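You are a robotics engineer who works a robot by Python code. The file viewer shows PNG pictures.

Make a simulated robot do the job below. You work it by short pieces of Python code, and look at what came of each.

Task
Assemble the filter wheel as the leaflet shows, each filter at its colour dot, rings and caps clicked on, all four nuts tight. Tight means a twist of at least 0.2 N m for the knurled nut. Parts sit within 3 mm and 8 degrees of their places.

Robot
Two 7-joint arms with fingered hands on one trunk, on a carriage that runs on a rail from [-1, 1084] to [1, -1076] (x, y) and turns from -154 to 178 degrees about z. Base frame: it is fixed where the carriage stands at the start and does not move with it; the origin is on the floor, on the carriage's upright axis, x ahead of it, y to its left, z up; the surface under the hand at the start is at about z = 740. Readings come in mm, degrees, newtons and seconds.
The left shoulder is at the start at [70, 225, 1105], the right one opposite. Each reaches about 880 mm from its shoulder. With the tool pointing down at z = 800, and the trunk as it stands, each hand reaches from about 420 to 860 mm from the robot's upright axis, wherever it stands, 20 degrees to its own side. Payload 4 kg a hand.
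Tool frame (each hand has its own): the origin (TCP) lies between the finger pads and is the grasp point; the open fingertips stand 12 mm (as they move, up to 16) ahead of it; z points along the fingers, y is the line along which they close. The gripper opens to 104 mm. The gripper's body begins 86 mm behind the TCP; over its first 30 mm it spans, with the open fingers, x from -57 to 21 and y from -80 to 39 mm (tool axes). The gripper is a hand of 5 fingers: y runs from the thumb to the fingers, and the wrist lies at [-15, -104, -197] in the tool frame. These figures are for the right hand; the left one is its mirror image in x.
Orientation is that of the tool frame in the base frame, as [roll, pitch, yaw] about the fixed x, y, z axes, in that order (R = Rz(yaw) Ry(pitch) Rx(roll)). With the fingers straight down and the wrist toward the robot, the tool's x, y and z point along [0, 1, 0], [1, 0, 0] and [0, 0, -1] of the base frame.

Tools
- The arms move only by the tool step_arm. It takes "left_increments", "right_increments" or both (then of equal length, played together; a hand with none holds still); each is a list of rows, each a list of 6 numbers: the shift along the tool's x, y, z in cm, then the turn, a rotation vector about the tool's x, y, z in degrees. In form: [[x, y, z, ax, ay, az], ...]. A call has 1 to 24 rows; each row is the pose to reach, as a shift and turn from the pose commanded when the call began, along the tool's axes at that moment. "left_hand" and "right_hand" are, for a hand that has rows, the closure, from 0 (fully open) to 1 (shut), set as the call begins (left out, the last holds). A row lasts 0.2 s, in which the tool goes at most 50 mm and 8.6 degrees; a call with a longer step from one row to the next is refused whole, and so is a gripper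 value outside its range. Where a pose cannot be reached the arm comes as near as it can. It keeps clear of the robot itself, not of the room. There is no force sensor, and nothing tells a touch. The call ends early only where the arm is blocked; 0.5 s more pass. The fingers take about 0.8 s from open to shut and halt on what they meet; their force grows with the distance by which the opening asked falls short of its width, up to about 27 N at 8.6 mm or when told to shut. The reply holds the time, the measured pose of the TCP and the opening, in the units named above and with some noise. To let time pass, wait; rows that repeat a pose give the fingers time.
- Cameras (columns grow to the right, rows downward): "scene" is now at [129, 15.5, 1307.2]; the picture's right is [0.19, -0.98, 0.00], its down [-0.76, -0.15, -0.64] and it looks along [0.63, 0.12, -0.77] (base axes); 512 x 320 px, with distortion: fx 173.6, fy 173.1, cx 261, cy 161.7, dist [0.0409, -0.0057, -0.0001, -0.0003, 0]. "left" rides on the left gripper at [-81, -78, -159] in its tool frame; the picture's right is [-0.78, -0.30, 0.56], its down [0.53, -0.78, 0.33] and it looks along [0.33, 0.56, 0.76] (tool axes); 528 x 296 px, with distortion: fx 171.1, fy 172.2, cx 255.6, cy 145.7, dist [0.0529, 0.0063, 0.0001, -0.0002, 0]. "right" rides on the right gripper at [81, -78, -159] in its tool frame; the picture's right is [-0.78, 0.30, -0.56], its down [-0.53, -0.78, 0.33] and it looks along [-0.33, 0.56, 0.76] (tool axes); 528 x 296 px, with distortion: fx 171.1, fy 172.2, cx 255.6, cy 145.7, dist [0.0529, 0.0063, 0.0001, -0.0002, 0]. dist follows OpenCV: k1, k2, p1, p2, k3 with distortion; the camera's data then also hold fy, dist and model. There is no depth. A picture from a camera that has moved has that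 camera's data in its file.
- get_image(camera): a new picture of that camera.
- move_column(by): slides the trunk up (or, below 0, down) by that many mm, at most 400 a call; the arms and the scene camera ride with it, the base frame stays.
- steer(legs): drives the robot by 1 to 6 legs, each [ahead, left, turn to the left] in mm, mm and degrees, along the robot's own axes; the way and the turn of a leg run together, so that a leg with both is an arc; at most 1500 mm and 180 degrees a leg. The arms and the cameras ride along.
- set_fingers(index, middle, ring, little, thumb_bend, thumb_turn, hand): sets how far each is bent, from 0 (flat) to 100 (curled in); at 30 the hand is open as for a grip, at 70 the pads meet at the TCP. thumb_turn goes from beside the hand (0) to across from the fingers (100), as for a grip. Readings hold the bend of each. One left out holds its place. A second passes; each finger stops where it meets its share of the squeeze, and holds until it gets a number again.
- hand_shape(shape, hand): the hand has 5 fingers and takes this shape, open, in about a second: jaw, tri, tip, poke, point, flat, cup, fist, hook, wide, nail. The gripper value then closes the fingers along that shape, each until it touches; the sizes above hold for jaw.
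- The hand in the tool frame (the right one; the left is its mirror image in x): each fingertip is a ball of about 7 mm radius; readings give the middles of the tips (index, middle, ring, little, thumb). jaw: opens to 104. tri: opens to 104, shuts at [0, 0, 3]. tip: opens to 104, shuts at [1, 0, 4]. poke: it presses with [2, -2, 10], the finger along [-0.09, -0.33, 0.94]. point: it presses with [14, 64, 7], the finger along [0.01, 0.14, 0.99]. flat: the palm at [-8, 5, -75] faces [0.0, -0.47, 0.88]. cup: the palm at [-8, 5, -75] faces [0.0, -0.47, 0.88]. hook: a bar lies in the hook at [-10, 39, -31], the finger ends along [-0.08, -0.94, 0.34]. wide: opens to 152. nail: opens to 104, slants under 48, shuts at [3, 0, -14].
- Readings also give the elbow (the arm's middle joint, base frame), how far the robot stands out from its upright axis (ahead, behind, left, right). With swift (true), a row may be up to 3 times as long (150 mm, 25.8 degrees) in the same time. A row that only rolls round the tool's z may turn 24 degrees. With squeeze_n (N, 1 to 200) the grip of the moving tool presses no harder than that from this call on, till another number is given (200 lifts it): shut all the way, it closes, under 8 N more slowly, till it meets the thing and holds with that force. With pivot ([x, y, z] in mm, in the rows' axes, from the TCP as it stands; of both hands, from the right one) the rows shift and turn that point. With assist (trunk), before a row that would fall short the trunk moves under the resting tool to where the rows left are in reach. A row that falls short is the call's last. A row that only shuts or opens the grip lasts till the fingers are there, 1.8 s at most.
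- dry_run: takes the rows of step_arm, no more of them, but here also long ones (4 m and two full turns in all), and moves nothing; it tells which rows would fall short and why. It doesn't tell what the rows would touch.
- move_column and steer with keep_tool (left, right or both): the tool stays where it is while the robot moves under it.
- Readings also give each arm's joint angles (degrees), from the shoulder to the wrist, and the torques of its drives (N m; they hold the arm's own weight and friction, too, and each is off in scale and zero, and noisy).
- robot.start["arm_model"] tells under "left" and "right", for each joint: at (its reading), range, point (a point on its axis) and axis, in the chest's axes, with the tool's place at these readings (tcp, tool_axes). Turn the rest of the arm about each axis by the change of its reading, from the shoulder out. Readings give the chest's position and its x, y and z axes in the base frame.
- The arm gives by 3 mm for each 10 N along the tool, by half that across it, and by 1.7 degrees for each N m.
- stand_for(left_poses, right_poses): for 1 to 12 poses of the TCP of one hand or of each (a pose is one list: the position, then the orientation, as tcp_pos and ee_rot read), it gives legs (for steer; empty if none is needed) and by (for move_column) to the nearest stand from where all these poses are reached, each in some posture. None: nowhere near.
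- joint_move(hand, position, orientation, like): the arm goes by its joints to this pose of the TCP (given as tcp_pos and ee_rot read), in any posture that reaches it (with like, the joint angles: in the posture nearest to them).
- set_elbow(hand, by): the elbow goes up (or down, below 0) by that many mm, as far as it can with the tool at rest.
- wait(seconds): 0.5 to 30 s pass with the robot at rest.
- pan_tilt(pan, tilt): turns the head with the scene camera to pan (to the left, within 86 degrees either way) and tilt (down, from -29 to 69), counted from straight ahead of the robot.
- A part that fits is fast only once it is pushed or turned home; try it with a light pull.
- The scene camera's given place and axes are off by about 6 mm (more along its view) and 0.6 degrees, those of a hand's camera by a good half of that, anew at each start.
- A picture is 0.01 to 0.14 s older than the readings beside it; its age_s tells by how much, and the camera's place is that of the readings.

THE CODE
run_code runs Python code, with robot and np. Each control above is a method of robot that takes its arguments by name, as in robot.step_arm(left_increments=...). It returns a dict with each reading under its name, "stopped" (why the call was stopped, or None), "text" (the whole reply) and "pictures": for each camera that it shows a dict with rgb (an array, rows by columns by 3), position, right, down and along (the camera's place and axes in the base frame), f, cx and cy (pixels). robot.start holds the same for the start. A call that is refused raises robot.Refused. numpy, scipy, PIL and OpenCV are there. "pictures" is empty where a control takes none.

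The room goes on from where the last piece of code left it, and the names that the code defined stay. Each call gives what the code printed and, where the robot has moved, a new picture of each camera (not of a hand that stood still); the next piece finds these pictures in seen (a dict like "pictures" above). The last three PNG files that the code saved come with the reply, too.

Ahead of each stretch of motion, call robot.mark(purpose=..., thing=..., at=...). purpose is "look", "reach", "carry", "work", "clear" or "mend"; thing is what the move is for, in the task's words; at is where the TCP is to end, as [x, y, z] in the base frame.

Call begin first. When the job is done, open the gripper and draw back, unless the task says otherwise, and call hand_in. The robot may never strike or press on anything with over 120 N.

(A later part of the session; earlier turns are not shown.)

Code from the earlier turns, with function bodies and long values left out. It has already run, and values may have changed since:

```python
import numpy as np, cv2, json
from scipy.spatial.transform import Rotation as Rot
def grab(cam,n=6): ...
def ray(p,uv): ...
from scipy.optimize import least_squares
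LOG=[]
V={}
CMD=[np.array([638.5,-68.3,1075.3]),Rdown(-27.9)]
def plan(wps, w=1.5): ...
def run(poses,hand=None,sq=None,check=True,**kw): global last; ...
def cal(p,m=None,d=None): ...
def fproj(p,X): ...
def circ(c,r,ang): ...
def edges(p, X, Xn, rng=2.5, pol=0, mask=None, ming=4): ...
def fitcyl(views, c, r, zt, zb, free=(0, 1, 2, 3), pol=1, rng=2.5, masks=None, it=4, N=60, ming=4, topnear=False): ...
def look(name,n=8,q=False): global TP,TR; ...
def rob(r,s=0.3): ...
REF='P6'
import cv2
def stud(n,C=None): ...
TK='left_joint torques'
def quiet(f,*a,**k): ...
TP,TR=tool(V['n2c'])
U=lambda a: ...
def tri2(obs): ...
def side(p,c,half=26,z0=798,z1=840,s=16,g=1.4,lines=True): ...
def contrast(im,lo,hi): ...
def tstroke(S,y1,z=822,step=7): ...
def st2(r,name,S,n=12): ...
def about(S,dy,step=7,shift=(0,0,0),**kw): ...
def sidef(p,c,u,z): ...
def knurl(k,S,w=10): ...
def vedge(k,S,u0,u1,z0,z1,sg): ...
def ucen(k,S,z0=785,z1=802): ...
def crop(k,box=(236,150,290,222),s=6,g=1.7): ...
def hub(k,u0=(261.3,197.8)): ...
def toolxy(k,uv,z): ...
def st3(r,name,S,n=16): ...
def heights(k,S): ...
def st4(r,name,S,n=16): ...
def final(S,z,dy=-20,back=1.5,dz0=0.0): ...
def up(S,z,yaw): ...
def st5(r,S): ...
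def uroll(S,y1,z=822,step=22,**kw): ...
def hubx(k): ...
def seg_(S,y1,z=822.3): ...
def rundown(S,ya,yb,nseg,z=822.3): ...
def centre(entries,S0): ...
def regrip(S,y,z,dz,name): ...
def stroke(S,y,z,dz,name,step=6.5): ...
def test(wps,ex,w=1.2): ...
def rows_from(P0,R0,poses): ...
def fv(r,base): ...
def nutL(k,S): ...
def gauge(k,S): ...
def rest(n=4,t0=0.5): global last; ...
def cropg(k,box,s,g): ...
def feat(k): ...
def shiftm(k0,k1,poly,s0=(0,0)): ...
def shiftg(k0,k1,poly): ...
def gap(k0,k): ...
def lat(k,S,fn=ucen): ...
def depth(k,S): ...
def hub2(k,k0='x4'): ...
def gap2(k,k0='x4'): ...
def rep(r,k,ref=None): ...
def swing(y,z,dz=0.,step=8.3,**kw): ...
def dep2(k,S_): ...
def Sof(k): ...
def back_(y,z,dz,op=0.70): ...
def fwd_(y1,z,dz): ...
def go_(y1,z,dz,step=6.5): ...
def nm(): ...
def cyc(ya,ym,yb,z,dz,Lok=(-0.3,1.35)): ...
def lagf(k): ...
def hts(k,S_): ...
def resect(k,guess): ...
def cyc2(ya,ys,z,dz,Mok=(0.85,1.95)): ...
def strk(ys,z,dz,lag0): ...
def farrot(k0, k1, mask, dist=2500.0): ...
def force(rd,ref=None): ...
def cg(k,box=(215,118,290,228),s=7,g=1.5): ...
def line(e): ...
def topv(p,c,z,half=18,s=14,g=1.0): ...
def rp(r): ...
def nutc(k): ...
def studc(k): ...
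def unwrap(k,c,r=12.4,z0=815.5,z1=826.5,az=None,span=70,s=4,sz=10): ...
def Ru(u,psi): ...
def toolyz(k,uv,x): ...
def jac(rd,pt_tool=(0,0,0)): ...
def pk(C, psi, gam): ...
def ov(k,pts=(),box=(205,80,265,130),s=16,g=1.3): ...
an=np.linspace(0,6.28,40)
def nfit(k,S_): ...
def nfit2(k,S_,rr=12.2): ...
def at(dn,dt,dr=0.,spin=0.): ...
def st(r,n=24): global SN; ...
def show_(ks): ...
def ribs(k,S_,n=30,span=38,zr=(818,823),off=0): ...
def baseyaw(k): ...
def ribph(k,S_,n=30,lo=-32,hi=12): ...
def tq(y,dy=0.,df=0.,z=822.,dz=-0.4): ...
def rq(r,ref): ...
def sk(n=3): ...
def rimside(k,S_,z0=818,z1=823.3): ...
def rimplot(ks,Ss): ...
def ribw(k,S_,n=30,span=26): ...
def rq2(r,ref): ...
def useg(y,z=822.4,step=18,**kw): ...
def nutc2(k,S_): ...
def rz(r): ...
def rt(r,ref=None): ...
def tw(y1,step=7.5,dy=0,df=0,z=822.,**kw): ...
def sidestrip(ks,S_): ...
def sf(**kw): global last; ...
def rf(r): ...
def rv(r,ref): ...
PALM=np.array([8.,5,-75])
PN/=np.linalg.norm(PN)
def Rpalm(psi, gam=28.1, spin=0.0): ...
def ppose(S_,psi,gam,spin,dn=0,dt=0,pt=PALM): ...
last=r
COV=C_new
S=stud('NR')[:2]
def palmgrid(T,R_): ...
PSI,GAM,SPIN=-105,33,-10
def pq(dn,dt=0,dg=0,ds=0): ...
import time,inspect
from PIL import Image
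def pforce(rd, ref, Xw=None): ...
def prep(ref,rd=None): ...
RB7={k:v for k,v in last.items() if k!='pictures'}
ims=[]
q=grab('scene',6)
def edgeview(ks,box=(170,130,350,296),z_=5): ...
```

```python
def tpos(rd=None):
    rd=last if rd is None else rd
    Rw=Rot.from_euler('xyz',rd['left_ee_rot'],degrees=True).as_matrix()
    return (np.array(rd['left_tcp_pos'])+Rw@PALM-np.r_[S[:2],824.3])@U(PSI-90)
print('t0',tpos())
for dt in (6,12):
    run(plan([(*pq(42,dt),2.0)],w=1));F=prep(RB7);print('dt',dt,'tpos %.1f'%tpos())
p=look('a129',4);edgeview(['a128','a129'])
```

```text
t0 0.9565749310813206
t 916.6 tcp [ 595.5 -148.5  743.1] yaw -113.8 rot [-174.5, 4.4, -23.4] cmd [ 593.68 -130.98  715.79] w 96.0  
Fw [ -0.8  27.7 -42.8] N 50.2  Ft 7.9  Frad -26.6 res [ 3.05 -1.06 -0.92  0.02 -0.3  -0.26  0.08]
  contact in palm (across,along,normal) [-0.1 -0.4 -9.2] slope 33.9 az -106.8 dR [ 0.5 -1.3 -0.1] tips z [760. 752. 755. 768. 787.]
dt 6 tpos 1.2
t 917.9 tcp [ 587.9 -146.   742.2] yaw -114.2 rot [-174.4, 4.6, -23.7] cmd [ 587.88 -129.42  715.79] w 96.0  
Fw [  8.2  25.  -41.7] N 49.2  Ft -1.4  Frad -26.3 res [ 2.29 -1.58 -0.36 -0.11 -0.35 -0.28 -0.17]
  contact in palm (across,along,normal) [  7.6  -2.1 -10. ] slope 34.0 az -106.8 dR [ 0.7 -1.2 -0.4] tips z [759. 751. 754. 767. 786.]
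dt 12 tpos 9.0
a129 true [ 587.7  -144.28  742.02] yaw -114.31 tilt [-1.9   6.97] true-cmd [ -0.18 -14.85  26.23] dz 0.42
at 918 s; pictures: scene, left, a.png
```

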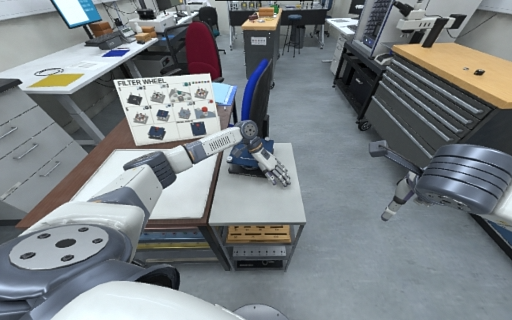

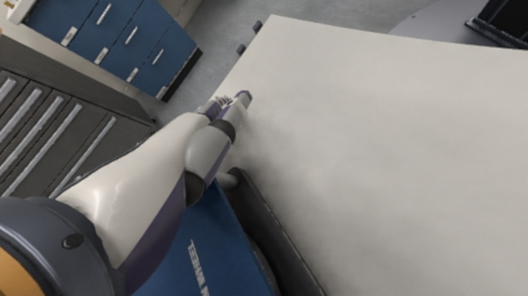

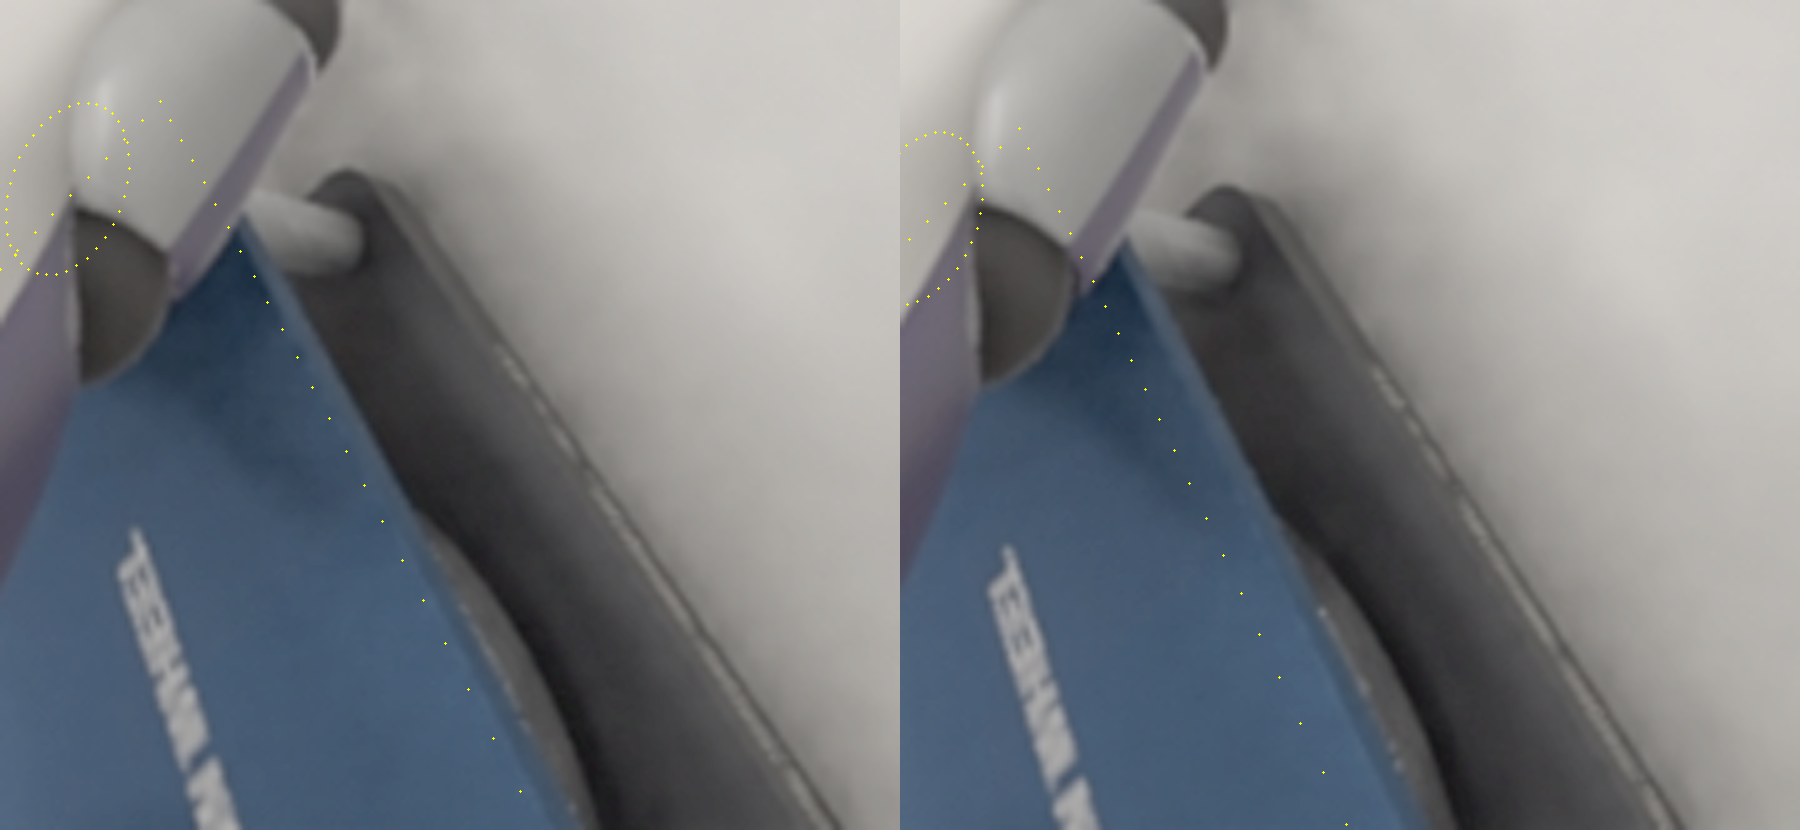

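```python
q0=q;q1=grab('scene',10)
def z(im):return cv2.resize(im[135:200,215:305],None,fx=10,fy=10,interpolation=cv2.INTER_CUBIC)
a,b=z(q0['rgb']),z(q1['rgb'])
g=lambda im:cv2.cvtColor(im,cv2.COLOR_RGB2GRAY)
Image.fromarray(np.concatenate([np.concatenate([a,b],1),np.concatenate([np.dstack([g(a),g(b),g(b)]),np.clip(128+2*(b.astype(int)-a),0,255).astype(np.uint8)],1)],0)).save('/tmp/b.png')
print(q0['position'],q1['position'],q0['along'],q1['along'])
for L_ in LOG[-7:]:
    r=L_['r'];print(r['time_s'],r['left_tcp_pos'],r['left_ee_rot'],r['left_joint angles'],r[TK],r['chest position'])
```

```text
[ 127.  -134.2 1327.2] [ 122.3 -137.1 1327.6] [ 0.7   0.   -0.72] [ 0.7   0.   -0.72]
909.8 [594.8, -152.1, 748.9] [-175.8, 5.5, -23.7] [48.8, 42.8, -51.1, 77.1, 91.7, -80.1, -63.0] [14.15, 4.27, 8.93, 3.28, 0.79, 0.42, 0.1] [0.4, -108.8, 1118.1]
910.9 [594.9, -151.8, 746.3] [-175.7, 5.5, -23.7] [48.5, 42.9, -51.1, 76.8, 91.6, -79.9, -63.5] [12.91, 5.21, 8.37, 2.19, 0.36, 0.28, 0.11] [0.2, -109.0, 1118.1]
912.2 [594.9, -150.1, 743.7] [-175.2, 4.8, -23.5] [49.1, 43.7, -52.9, 77.0, 92.1, -78.4, -63.6] [9.5, 7.22, 4.66, -1.22, -1.26, -0.65, 0.0] [-1.7, -111.4, 1118.9]
913.7 [597.4, -148.5, 743.0] [-174.7, 4.1, -23.7] [49.0, 43.7, -52.9, 76.9, 91.6, -78.1, -64.2] [2.32, 12.32, 0.44, -5.94, -3.81, -1.52, -0.04] [-3.9, -111.6, 1118.6]
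915.3 [596.8, -149.7, 742.4] [-174.5, 3.5, -24.1] [49.0, 43.7, -52.9, 76.6, 91.3, -77.9, -65.0] [-6.52, 17.99, -5.6, -10.41, -6.52, -2.66, -0.2] [-6.0, -113.0, 1119.1]
916.6 [595.5, -148.5, 743.1] [-174.5, 4.4, -23.4] [48.9, 43.9, -52.8, 77.1, 91.5, -78.3, -64.0] [-8.01, 16.73, -7.39, -9.21, -5.79, -4.21, -0.32] [-4.9, -113.0, 1119.5]
917.9 [587.9, -146.0, 742.2] [-174.4, 4.6, -23.7] [48.2, 44.5, -52.8, 78.6, 91.6, -78.3, -63.3] [-5.76, 17.24, -4.55, -11.03, -6.11, -3.1, -0.03] [-5.9, -112.8, 1117.8]
at 918 s; pictures: b.png
```

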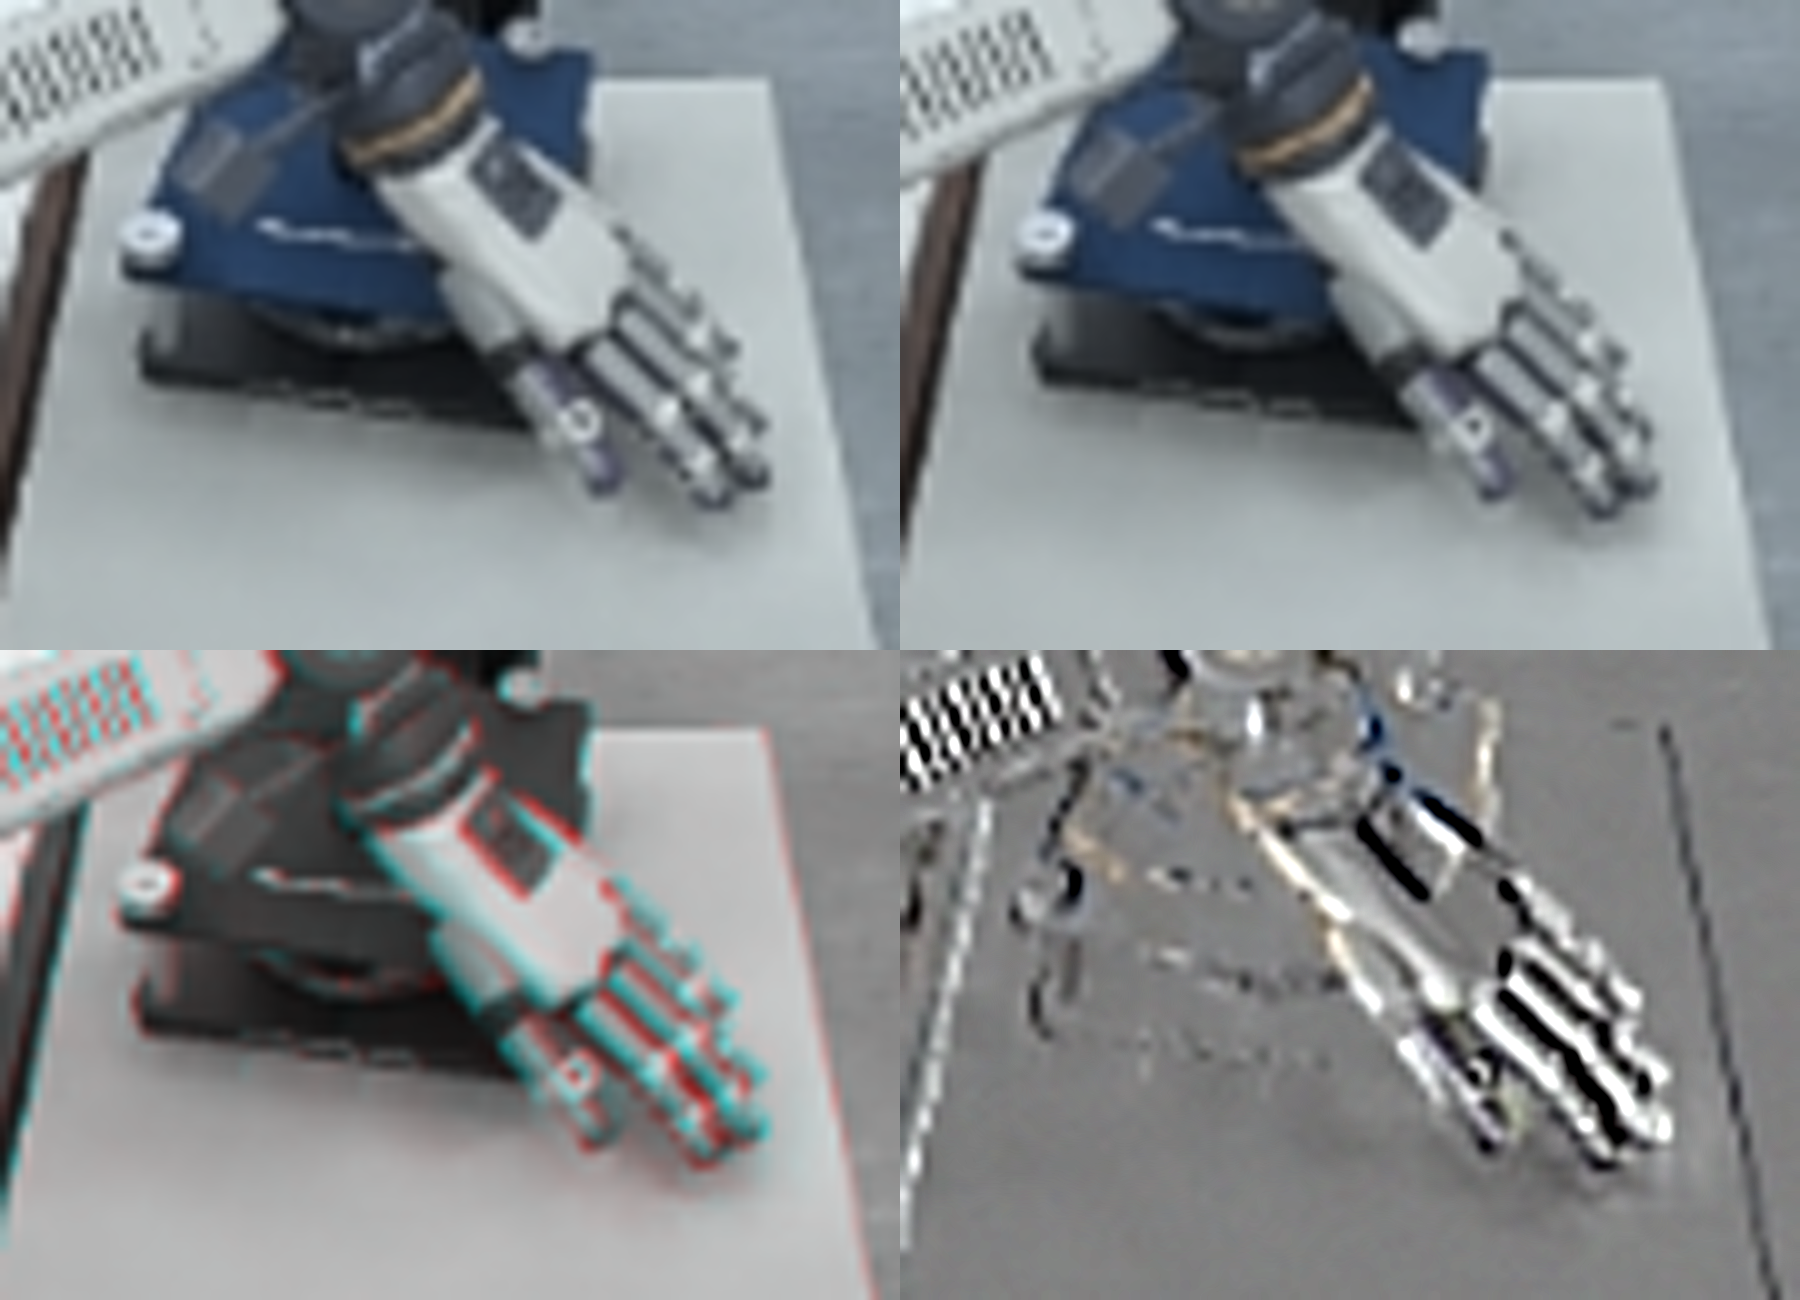

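```python
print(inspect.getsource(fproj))
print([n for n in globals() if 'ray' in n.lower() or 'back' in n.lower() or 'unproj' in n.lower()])
def ortho(p,z,x0,x1,y0,y1,s=4):
    xs=np.arange(x1,x0,-1/s);ys=np.arange(y1,y0,-1/s);Y,X=np.meshgrid(ys,xs)
    uv=fproj(p,np.c_[X.ravel(),Y.ravel(),np.full(X.size,z)]).astype(np.float32).reshape(X.shape+(2,))
    return cv2.remap(p['rgb'],uv[...,0],uv[...,1],cv2.INTER_CUBIC)
rows=[]
for z_,bx,s in ((740,(300,700,-330,0),1.1),(811,(560,680,-180,-30),2.42)):
    r_=[]
    for k in ['a125','a126','a127','a128','a129']:
        o=ortho(cal(V[k]),z_,*bx,s=s);o=(255*(o/255.)**0.6).astype(np.uint8)[:, :360].copy()
        o[::40,:]=o[::40,:]//2;o[:,::40]=o[:,::40]//2
        r_.append(o)
    rows.append(np.concatenate(r_,1))
Image.fromarray(np.concatenate(rows,0)).save('/tmp/a.png')
```

```text
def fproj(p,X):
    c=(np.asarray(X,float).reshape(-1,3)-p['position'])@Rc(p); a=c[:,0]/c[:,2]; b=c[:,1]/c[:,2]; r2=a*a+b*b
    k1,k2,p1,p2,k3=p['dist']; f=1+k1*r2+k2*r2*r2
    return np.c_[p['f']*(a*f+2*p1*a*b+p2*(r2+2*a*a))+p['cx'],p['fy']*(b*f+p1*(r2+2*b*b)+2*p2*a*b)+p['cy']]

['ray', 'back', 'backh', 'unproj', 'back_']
at 918 s; pictures: a.png
```

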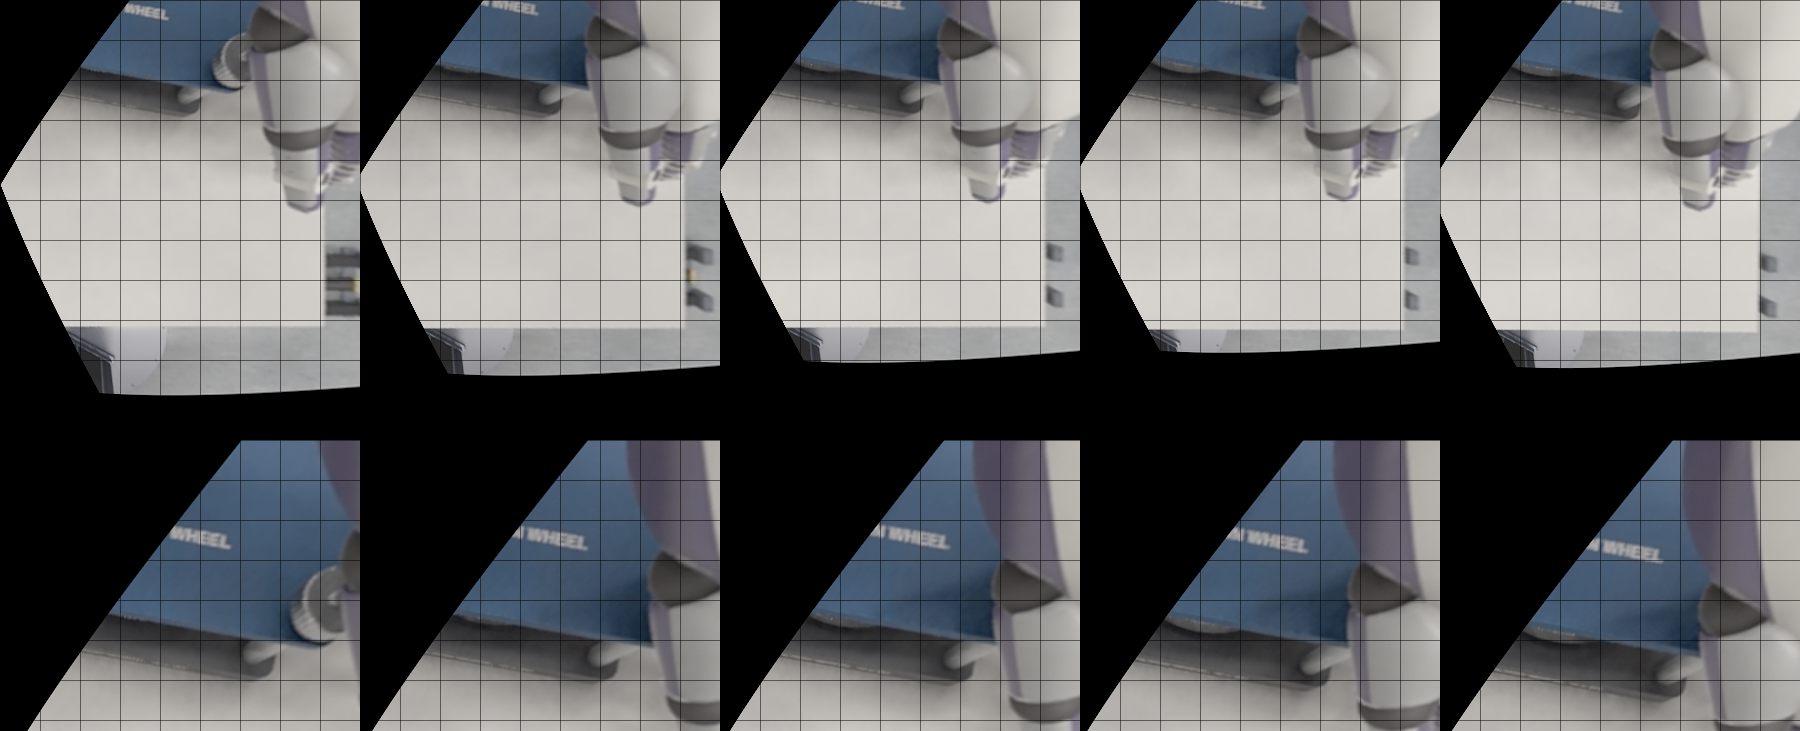

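```python
p=look('a130',8)
def gray(k):return cv2.cvtColor(V[k]['rgb'],cv2.COLOR_RGB2GRAY)
mk=np.zeros((296,528),np.uint8);mk[5:150,5:200]=255;mk[5:80,200:520]=255
cv2.fillPoly(mk,[np.array([[0,190],[120,140],[190,95],[260,80],[260,296],[0,296]])],0)
f0=cv2.goodFeaturesToTrack(gray('a126'),120,0.01,5,mask=mk)
lk=dict(winSize=(13,13),maxLevel=3,criteria=(3,50,0.001))
tr={}
for k in ['a125','a127','a128','a129','a130']:
    f1,st,er=cv2.calcOpticalFlowPyrLK(gray('a126'),gray(k),f0,None,**lk);fb,st2,_=cv2.calcOpticalFlowPyrLK(gray(k),gray('a126'),f1,None,**lk)
    tr[k]=(f1[:,0],(np.linalg.norm(fb-f0,axis=2)[:,0]<0.2)&(st[:,0]>0));print(k,tr[k][1].sum(),V[k]['position'],V[k].get('age_s'))
```

```text
a130 true [ 587.7  -144.28  742.02] yaw -114.31 tilt [-1.9   6.97] true-cmd [ -0.18 -14.85  26.23] dz 0.42
a125 65 [560.2  -76.2  934.52] 0.111
a127 60 [560.2  -63.4  914.62] 0.13
a128 60 [557.5  -62.1  912.54] 0.102
a129 49 [551.1  -60.2  913.82] 0.109
a130 51 [551.1  -60.2  913.82] 0.109
at 918 s; pictures: none, as the robot has not moved
```

```python
p0=cal(V['a126']);r0=ray(p0,f0[:,0])
dep=np.clip((0-p0['position'][2])/np.minimum(r0[:,2],-0.05),0,1500);X0=p0['position']+r0*dep[:,None]
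# table edges from a126
def tbl(pp,xe,ye,rng=4):
    A=np.c_[np.full(25,xe),np.linspace(-280,-120,25),np.full(25,740.)];B=np.c_[np.linspace(415,520,20),np.full(20,ye),np.full(20,740.)]
    out=[]
    for X,o in ((A,[-1,0,0]),(B,[0,-1,0])):
        e,n,ok=edges(pp,X,X+o,rng,-1,None,4);out.append((X[ok],e[ok],n[ok]))
    return out
o=tbl(p0,403,-295)
for (X,e,n),ax_ in zip(o,(0,1)):
    r=ray(p0,e);W=p0['position']+r*((740-p0['position'][2])/r[:,2])[:,None];print(len(e),np.median(W[:,ax_]),W[:,ax_].std())
    if ax_==0:xe=np.median(W[:,0])
    else:ye=np.median(W[:,1])
# cover text points
mk2=np.zeros((296,528),np.uint8);mk2[232:292,195:225]=255
g0=cv2.goodFeaturesToTrack(gray('a126'),12,0.05,4,mask=mk2);rg=ray(p0,g0[:,0]);G0=p0['position']+rg*((811-p0['position'][2])/rg[:,2])[:,None]
for k in ['a125','a127','a128','a130']:
    f1,ok=tr[k];pk=cal(V[k]);o=tbl(pk,xe,ye,5)
    def rs(d):
        pp=cal(V[k],d=d);return np.r_[rob((fproj(pp,X0[ok])-f1[ok]).ravel(),0.3),np.concatenate([rob(((fproj(pp,X)-e)*n).sum(1),0.3) for X,e,n in o]),d[:3]/[8,8,1.5]]
    d=least_squares(rs,np.zeros(6)).x;pp=cal(V[k],d=d)
    gi=fproj(pk,G0).astype(np.float32)[:,None];g1,st,_=cv2.calcOpticalFlowPyrLK(gray('a126'),gray(k),g0,gi.copy(),flags=cv2.OPTFLOW_USE_INITIAL_FLOW,winSize=(11,11),maxLevel=2)
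    r=ray(pp,g1[:,0]);G=pp['position']+r*((811-pp['position'][2])/r[:,2])[:,None]
    print(k,'cam corr',d.round(2),'text shift',np.median(G-G0,0).round(1),(G-G0).std(0).round(1))
```

```text
25 402.03313640764554 0.16167625219146306
20 -294.96272826689096 0.365391964448275
a125 cam corr [-0.93  0.8   0.74 -0.    0.02  0.08] text shift [ 0.2 -0.4  0. ] [2. 2. 0.]
a127 cam corr [ 0.78  1.34  0.37 -0.07  0.18 -0.17] text shift [0.8 0.3 0. ] [0.1 0.1 0. ]
a128 cam corr [ 1.99  0.69  0.59 -0.05  0.07  0.14] text shift [1.2 0.4 0. ] [0.1 0.1 0. ]
a130 cam corr [ 3.97 -3.74 -0.13  0.    0.53  0.6 ] text shift [-2.5 -0.5  0. ] [0.  0.1 0. ]
at 918 s; pictures: none, as the robot has not moved
```

```python
last=robot.wait(seconds=0.5);print(last['time_s'],last['left_tcp_pos'],last['left_ee_rot']);prep(RB7);print(tpos())
p=look('a131',6)
def refine(k):
    f1,st,er=cv2.calcOpticalFlowPyrLK(gray('a126'),gray(k),f0,None,**lk);fb,st2,_=cv2.calcOpticalFlowPyrLK(gray(k),gray('a126'),f1,None,**lk)
    f1,ok=f1[:,0],(np.linalg.norm(fb-f0,axis=2)[:,0]<0.2)&(st[:,0]>0);pk=cal(V[k]);o=tbl(pk,xe,ye,5)
    def rs(d):
        pp=cal(V[k],d=d);return np.r_[rob((fproj(pp,X0[ok])-f1[ok]).ravel(),0.3),np.concatenate([rob(((fproj(pp,X)-e)*n).sum(1),0.3) for X,e,n in o]),d[:3]/[8,8,1.5]]
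    d=least_squares(rs,np.zeros(6)).x;pp=cal(V[k],d=d)
    gi=fproj(pk,G0).astype(np.float32)[:,None];g1,st,_=cv2.calcOpticalFlowPyrLK(gray('a126'),gray(k),g0,gi.copy(),flags=cv2.OPTFLOW_USE_INITIAL_FLOW,winSize=(11,11),maxLevel=2)
    r=ray(pp,g1[:,0]);G=pp['position']+r*((811-pp['position'][2])/r[:,2])[:,None]
    print(k,'cam',V[k]['position'],'corr',d.round(2),'text shift',np.median(G-G0,0).round(1),(G-G0).std(0).round(1))
refine('a131');edgeview(['a130','a131'])
```

```text
918.4 [588.2, -145.7, 741.9] [-174.2, 3.8, -23.9]
Fw [  2.6  25.7 -41.8] N 48.8  Ft 4.2  Frad -25.5 res [ 2.88 -0.75 -0.9   0.26 -0.35 -0.2  -0.11]
  contact in palm (across,along,normal) [  8.6  -2.2 -10.1] slope 34.1 az -108.3 dR [ 0.5 -2.  -0.6] tips z [758. 751. 754. 767. 785.]
9.934043127899054
a131 true [ 588.22 -145.62  741.83] yaw -114.30 tilt [-1.16  6.77] true-cmd [  0.33 -16.2   26.04] dz 0.16
a131 cam [549.5  -60.9  912.86] corr [ 1.77  2.56  0.82 -0.1   0.06 -0.05] text shift [1.8 1.1 0. ] [0.1 0.1 0. ]
at 918 s; pictures: scene, a.png
```

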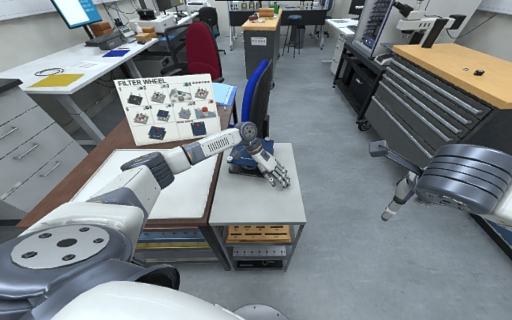

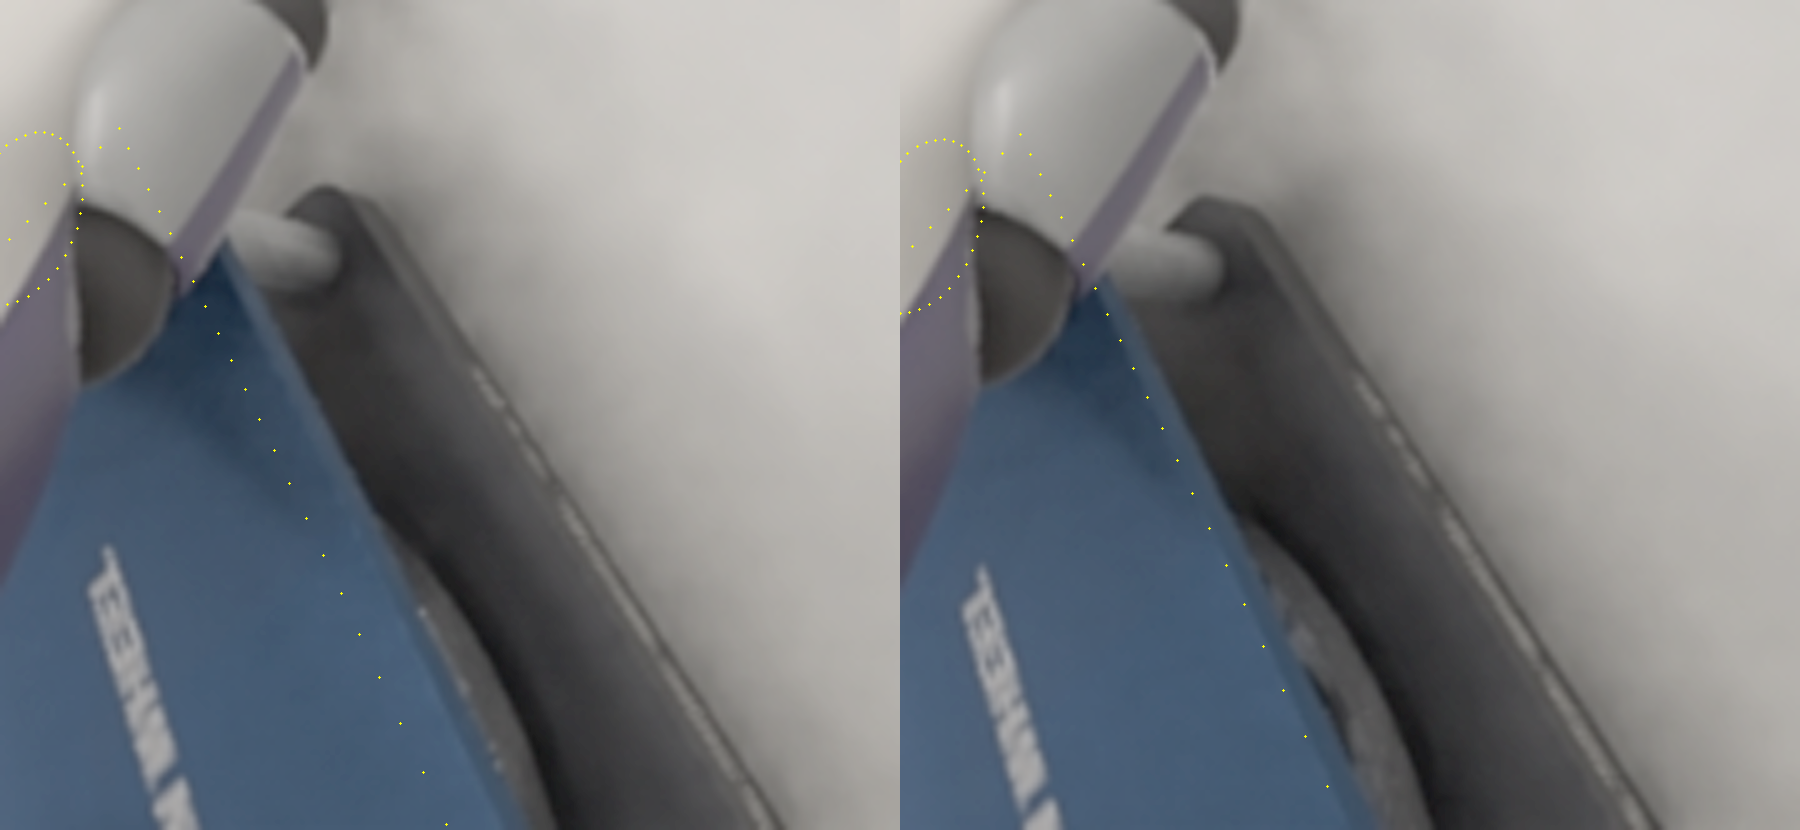

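```python
NA=132
def stage(dn,dt,v=1.5,ref=None,rf=True):
    global NA
    quiet(run,plan([(*pq(dn,dt),v)],w=1)+[pq(dn,dt)])
    Fw,res,loc,Rw=pforce(last,RB7 if ref is None else ref);dR=Rot.from_matrix(Rw@CMD[1].T).as_rotvec(degrees=True)
    k='a%d'%NA;NA+=1;look(k,3,True)
    tp_=(TP+TR@PALM-np.r_[S[:2],824.3])
    print('dn %.0f dt %.0f | N %.1f Ft %.1f Frad %.1f Fz %.1f | tpos %.1f rpos %.1f z %.1f defl %.1f'%(dn,dt,Fw@(Rw@PN),Fw@U(PSI-90),Fw@U(PSI),Fw[2],tp_@U(PSI-90),tp_@U(PSI),tp_[2],dt-tp_@U(PSI-90)),'dR',dR.round(1),k)
    if rf:refine(k)
    return Fw@U(PSI-90)
for dt in (15,18,21):
    ft=stage(42,dt)
    if ft>22:break
```

```text
dn 42 dt 15 | N 48.8 Ft 8.4 Frad -26.2 Fz -41.5 | tpos 10.4 rpos 5.7 z -8.2 defl 4.6 dR [ 0.7 -1.7 -0.5] a132
a132 cam [549.4  -60.6  914.01] corr [ 2.19  2.43  0.57 -0.05  0.1   0.01] text shift [2.7 1.3 0. ] [0.1 0.2 0. ]
dn 42 dt 18 | N 48.1 Ft 15.0 Frad -26.0 Fz -40.8 | tpos 12.2 rpos 5.2 z -9.0 defl 5.8 dR [ 0.9 -1.3 -0.4] a133
a133 cam [548.2  -60.4  914.16] corr [ 2.81  1.36  0.76 -0.09  0.02 -0.03] text shift [1.7 1.2 0. ] [0.1 0.2 0. ]
dn 42 dt 21 | N 48.2 Ft 21.1 Frad -27.0 Fz -40.3 | tpos 11.0 rpos 5.7 z -8.4 defl 10.0 dR [ 1.1 -0.9 -0.2] a134
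a134 cam [549.7  -61.5  915.31] corr [ 1.71  2.44  0.26 -0.18  0.09  0.01] text shift [2.  1.2 0. ] [0.1 0.2 0. ]
at 921 s; pictures: scene
```

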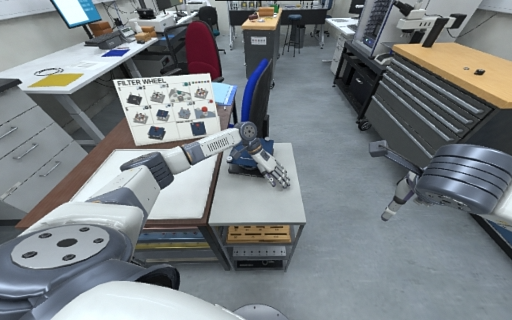

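```python
for dt in (23.5,26):
    ft=stage(42,dt)
    if ft>27 or ft<15:break
```

```text
dn 42 dt 24 | N 48.4 Ft 25.4 Frad -27.6 Fz -39.9 | tpos 12.9 rpos 4.6 z -8.8 defl 10.6 dR [ 1.2 -0.5 -0.1] a135
a135 cam [548.6  -59.9  915.09] corr [ 2.46  0.23  0.47 -0.03  0.05  0.04] text shift [1.1 1.1 0. ] [0.1 0.2 0. ]
dn 42 dt 26 | N 45.9 Ft 25.5 Frad -25.2 Fz -38.5 | tpos 14.5 rpos 4.3 z -8.2 defl 11.5 dR [ 1.  -0.5 -0.2] a136
a136 cam [547.4  -59.3  915.82] corr [ 3.36  1.42  0.52 -0.05  0.17  0.  ] text shift [1.8 2.4 0. ] [0.3 0.1 0. ]
at 923 s; pictures: scene
```

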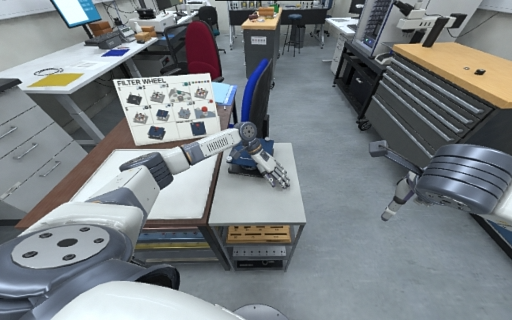

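```python
ft=stage(42,29);edgeview(['a135','a137'])
```

```text
dn 42 dt 29 | N 46.4 Ft 24.7 Frad -23.4 Fz -40.3 | tpos 16.6 rpos 2.3 z -8.7 defl 12.4 dR [ 0.9 -0.5 -0.2] a137
a137 cam [545.8  -56.2  914.75] corr [1.8  0.66 0.61 0.01 0.13 0.03] text shift [0.2 4.3 0. ] [1.8 6.5 0. ]
at 924 s; pictures: scene, a.png
```

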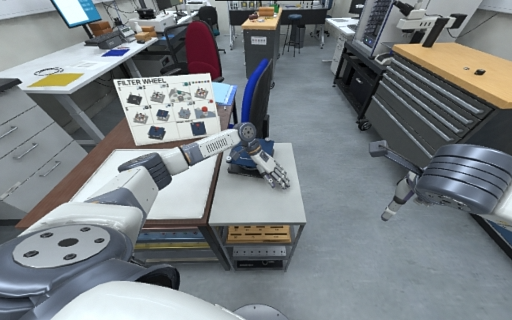

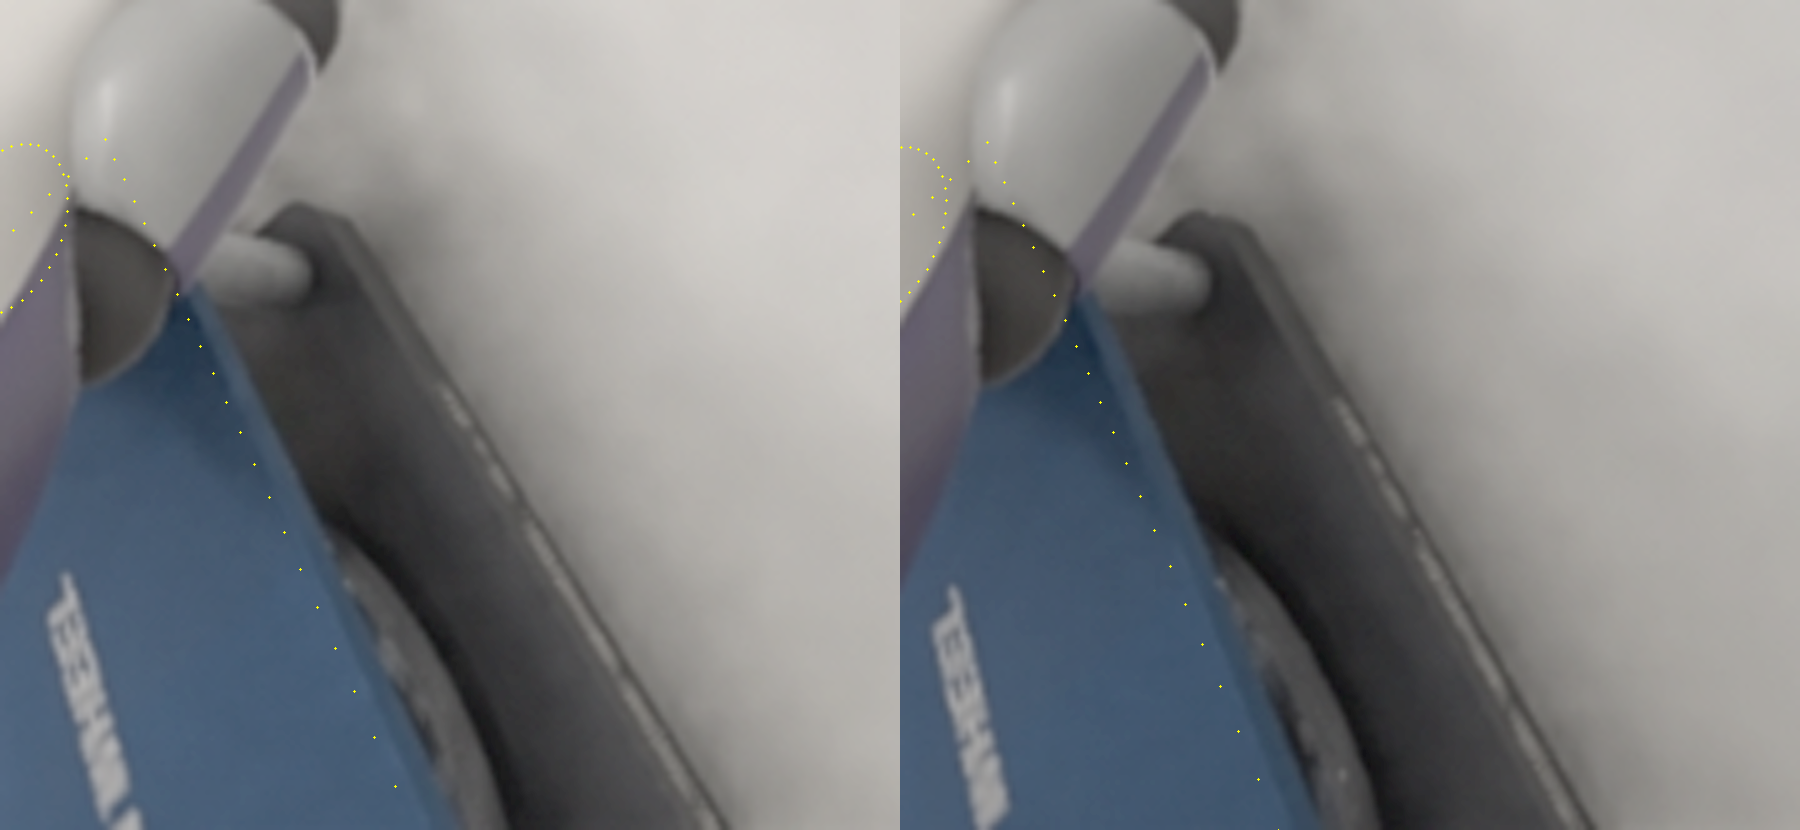

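```python
def pq2(dn,dt,dr=0,dz=0):
    P_,R_=pq(dn,dt);return P_+dr*U(PSI)+[0,0,dz],R_
def stage(dn,dt,dr=0,dz=0,v=1.5,ref=None,rf=False):
    global NA
    quiet(run,plan([(*pq2(dn,dt,dr,dz),v)],w=1)+[pq2(dn,dt,dr,dz)])
    Fw,res,loc,Rw=pforce(last,REF if ref is None else ref);dR=Rot.from_matrix(Rw@CMD[1].T).as_rotvec(degrees=True)
    k='a%d'%NA;NA+=1;look(k,3,True)
    tp_=(TP+TR@PALM-np.r_[S[:2],824.3]);N_=Fw@(Rw@PN)
    print('dn %.0f dt %.0f dr %.0f dz %.0f | N %.1f Ft %.1f Frad %.1f Fz %.1f mu %.2f | tpos %.1f rpos %.1f z %.1f'%(dn,dt,dr,dz,N_,Fw@U(PSI-90),Fw@U(PSI),Fw[2],np.sqrt(max(Fw@Fw-N_**2,0))/max(N_,1),tp_@U(PSI-90),tp_@U(PSI),tp_[2]),'dR',dR.round(1),k)
    if rf:refine(k)
    return Fw@U(PSI-90)
REF=RB7
stage(42,29,4,-4,2.0,rf=True);stage(42,29,7,-6,2.0,rf=True)
```

```text
dn 42 dt 29 dr 4 dz -4 | N 48.2 Ft 24.6 Frad -17.7 Fz -46.1 mu 0.56 | tpos 16.4 rpos 4.4 z -9.4 dR [ 0.  -0.5  0.2] a138
a138 cam [544.6  -57.5  912.84] corr [ 1.83  1.98  0.53 -0.02  0.19 -0.05] text shift [-0.1  4.3  0. ] [1.8 7.3 0. ]
dn 42 dt 29 dr 7 dz -6 | N 49.0 Ft 24.3 Frad -15.6 Fz -48.4 mu 0.57 | tpos 17.2 rpos 5.7 z -11.3 dR [-0.4 -0.6  0.3] a139
a139 cam [543.3  -57.7  909.97] corr [ 1.13  0.52  0.41 -0.12  0.2   0.18] text shift [-1.6  3.8  0. ] [1.4 1.3 0. ]
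at 926 s; pictures: scene, left
```

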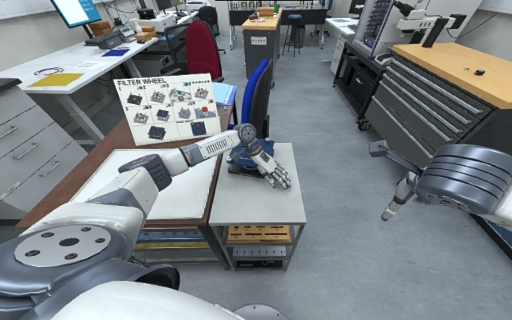

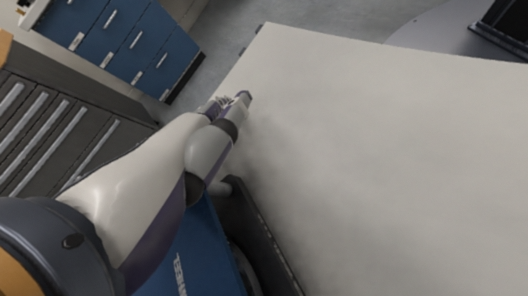

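```python
robot.mark(purpose='clear',thing='near-right knurled nut',at=[float(v) for v in pq2(-16,2,-3,0)[0]])
run(plan([(*pq2(0,17.5,-6.3,-10.5),7),(*pq2(-12,15,-6.3,-9),7),(*pq2(-16,2,-3,0),8)],w=1)+[pq2(-16,2,-3,0)]);prep(RB7)
p=look('a140',10)
ims=[]
for k in ['a125','a140']:
    im=cv2.resize(V[k]['rgb'][160:215,190:245],None,fx=16,fy=16,interpolation=cv2.INTER_CUBIC);ims.append((255*(im/255.)**0.7).astype(np.uint8))
Image.fromarray(np.concatenate(ims,1)).save('/tmp/a.png')
```

```text
t 928.7 tcp [ 590.3 -159.   765.9] yaw -113.7 rot [-175.6, 5.4, -23.3] cmd [ 590.14 -159.63  764.43] w 96.0  
Fw [ 0.8  0.4 -0.9] N 1.1  Ft -0.7  Frad -0.6 res [ 0.46 -0.9   0.06 -0.57  0.03 -0.12  0.01]
  contact in palm (across,along,normal) [ 1.2  3.3 15.5] slope 32.9 az -104.9 dR [-0.1  0.   0.1] tips z [785. 777. 779. 791. 813.]
a140 true [ 590.29 -159.11  765.5 ] yaw -113.82 tilt [-3.31  6.08] true-cmd [0.15 0.51 1.06] dz 0.94
at 929 s; pictures: scene, left, a.png
```

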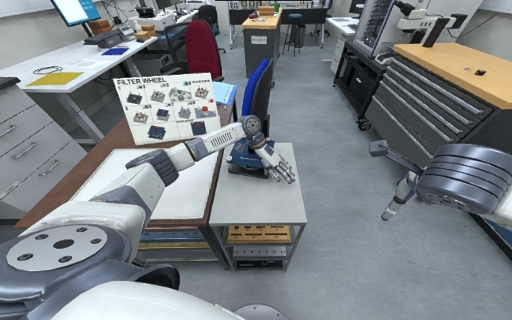

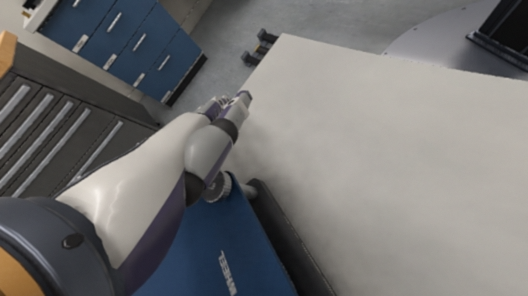

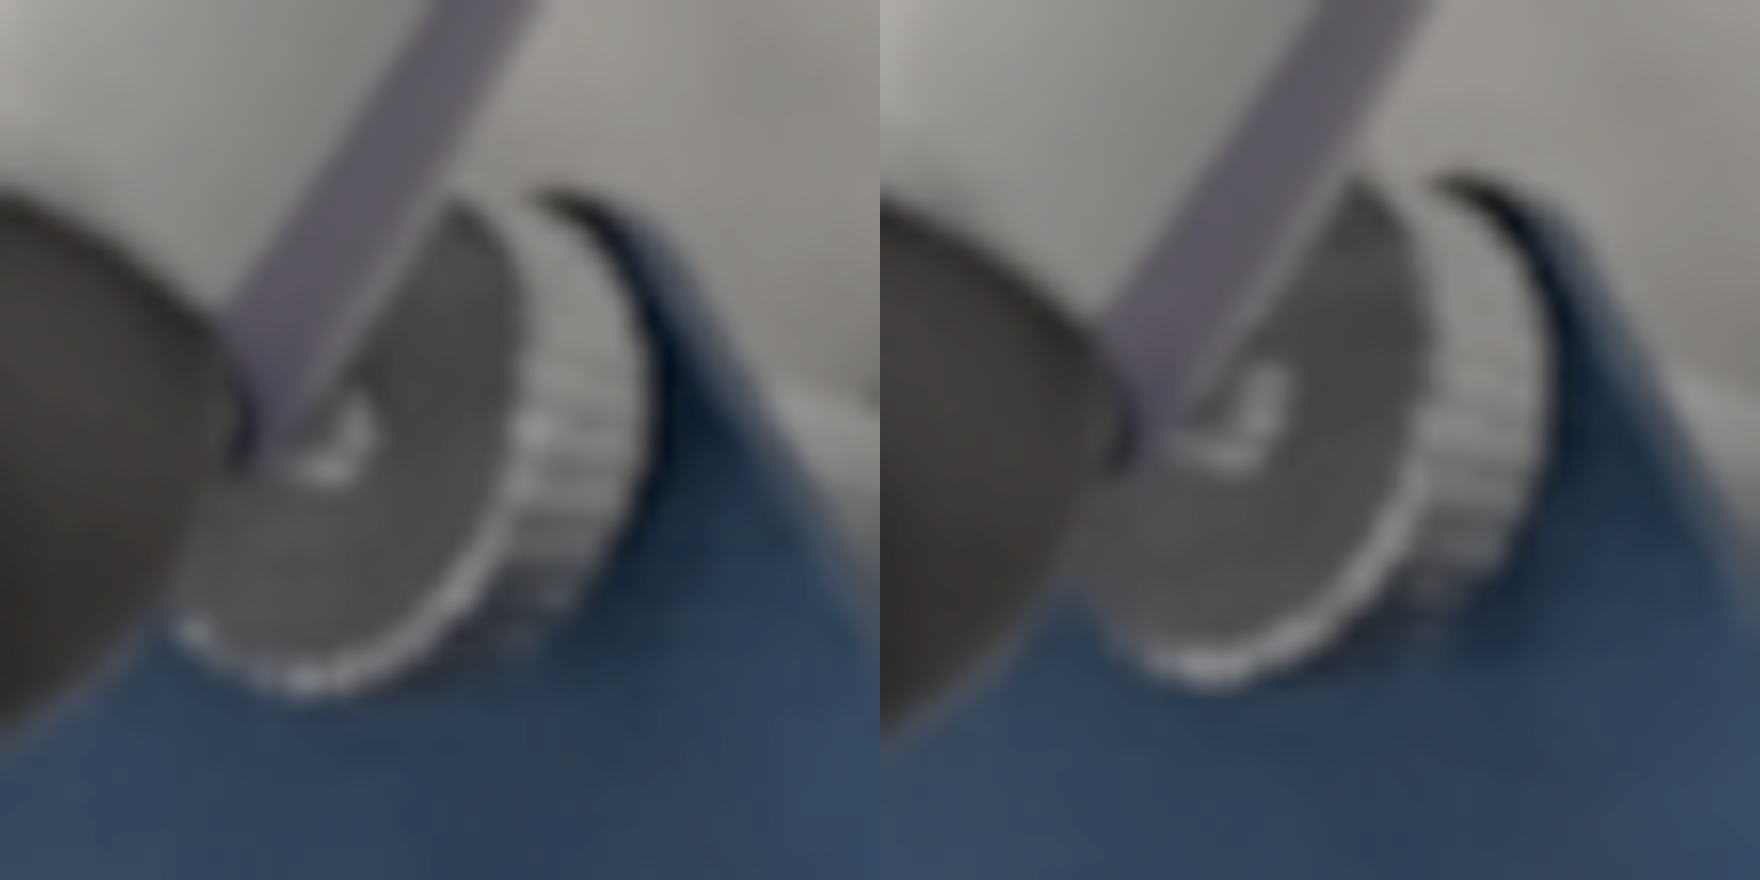

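```python
last=robot.wait(seconds=0.5);p=look('a141',12)
from scipy.ndimage import gaussian_filter
def ribfit(k,c0,mask=None):
    p=cal(V[k]);m=np.zeros((296,528),np.uint8)
    cv2.fillPoly(m,[np.array([[150,120],[235,120],[226,160],[221,172],[210,187],[207,190],[204,201],[150,240]])],1)
    x,info,e=fitcyl([p],c0,12.2,824.3,816.8,free=(0,1),pol=0,masks=[m>0],N=90,ming=5,rng=1.75);return x,info,np.concatenate(e)
ims=[];tops=[]
for k,c0 in (('a124',S),('a125',S),('a141',S+[-3,3])):
    x,info,e=ribfit(k,np.array(c0));x,info,e=ribfit(k,x[:2]);p=cal(V[k]);d=p['position'][:2]-x[:2];a0=np.degrees(np.arctan2(d[1],d[0]))
    im,A,Z=unwrap(k,x,az=160,span=70);h=im-gaussian_filter(im,(0,24));pr=h[(Z>817.5)&(Z<823)].mean(0);m=(A>140)&(A<190)
    zc=(pr[m]*np.hanning(m.sum())*np.exp(1j*30*np.radians(A[m]))).sum()*4/m.sum()
    print(k,x[:2].round(2),info,'a0 %.1f'%a0,'phase %.1f amp %.1f'%((np.degrees(np.angle(zc))/30)%12,abs(zc)))
    ims.append(np.clip(128+8*h,0,255).astype(np.uint8))
    o=ortho(p,824.3,x[0]-14,x[0]+14,x[1]-14,x[1]+14,s=20).mean(2)[:560,:560];tops.append(np.clip((o-55)*5,0,255).astype(np.uint8))
Image.fromarray(np.concatenate(ims,0)).resize((1120,660)).save('/tmp/a.png');Image.fromarray(np.concatenate(tops,1)).save('/tmp/b.png')
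```

```text
a141 true [ 590.3  -159.25  765.41] yaw -113.82 tilt [-3.27  6.07] true-cmd [0.15 0.38 0.98] dz 0.92
a124 [ 607.35 -158.63] (35, 0.1) a0 122.1 phase 5.9 amp 0.3
a125 [ 607.34 -158.62] (35, 0.11) a0 122.1 phase 5.3 amp 0.2
a141 [ 603.46 -155.24] (39, 0.11) a0 121.8 phase 5.1 amp 0.3
at 929 s; pictures: scene, a.png, b.png
```

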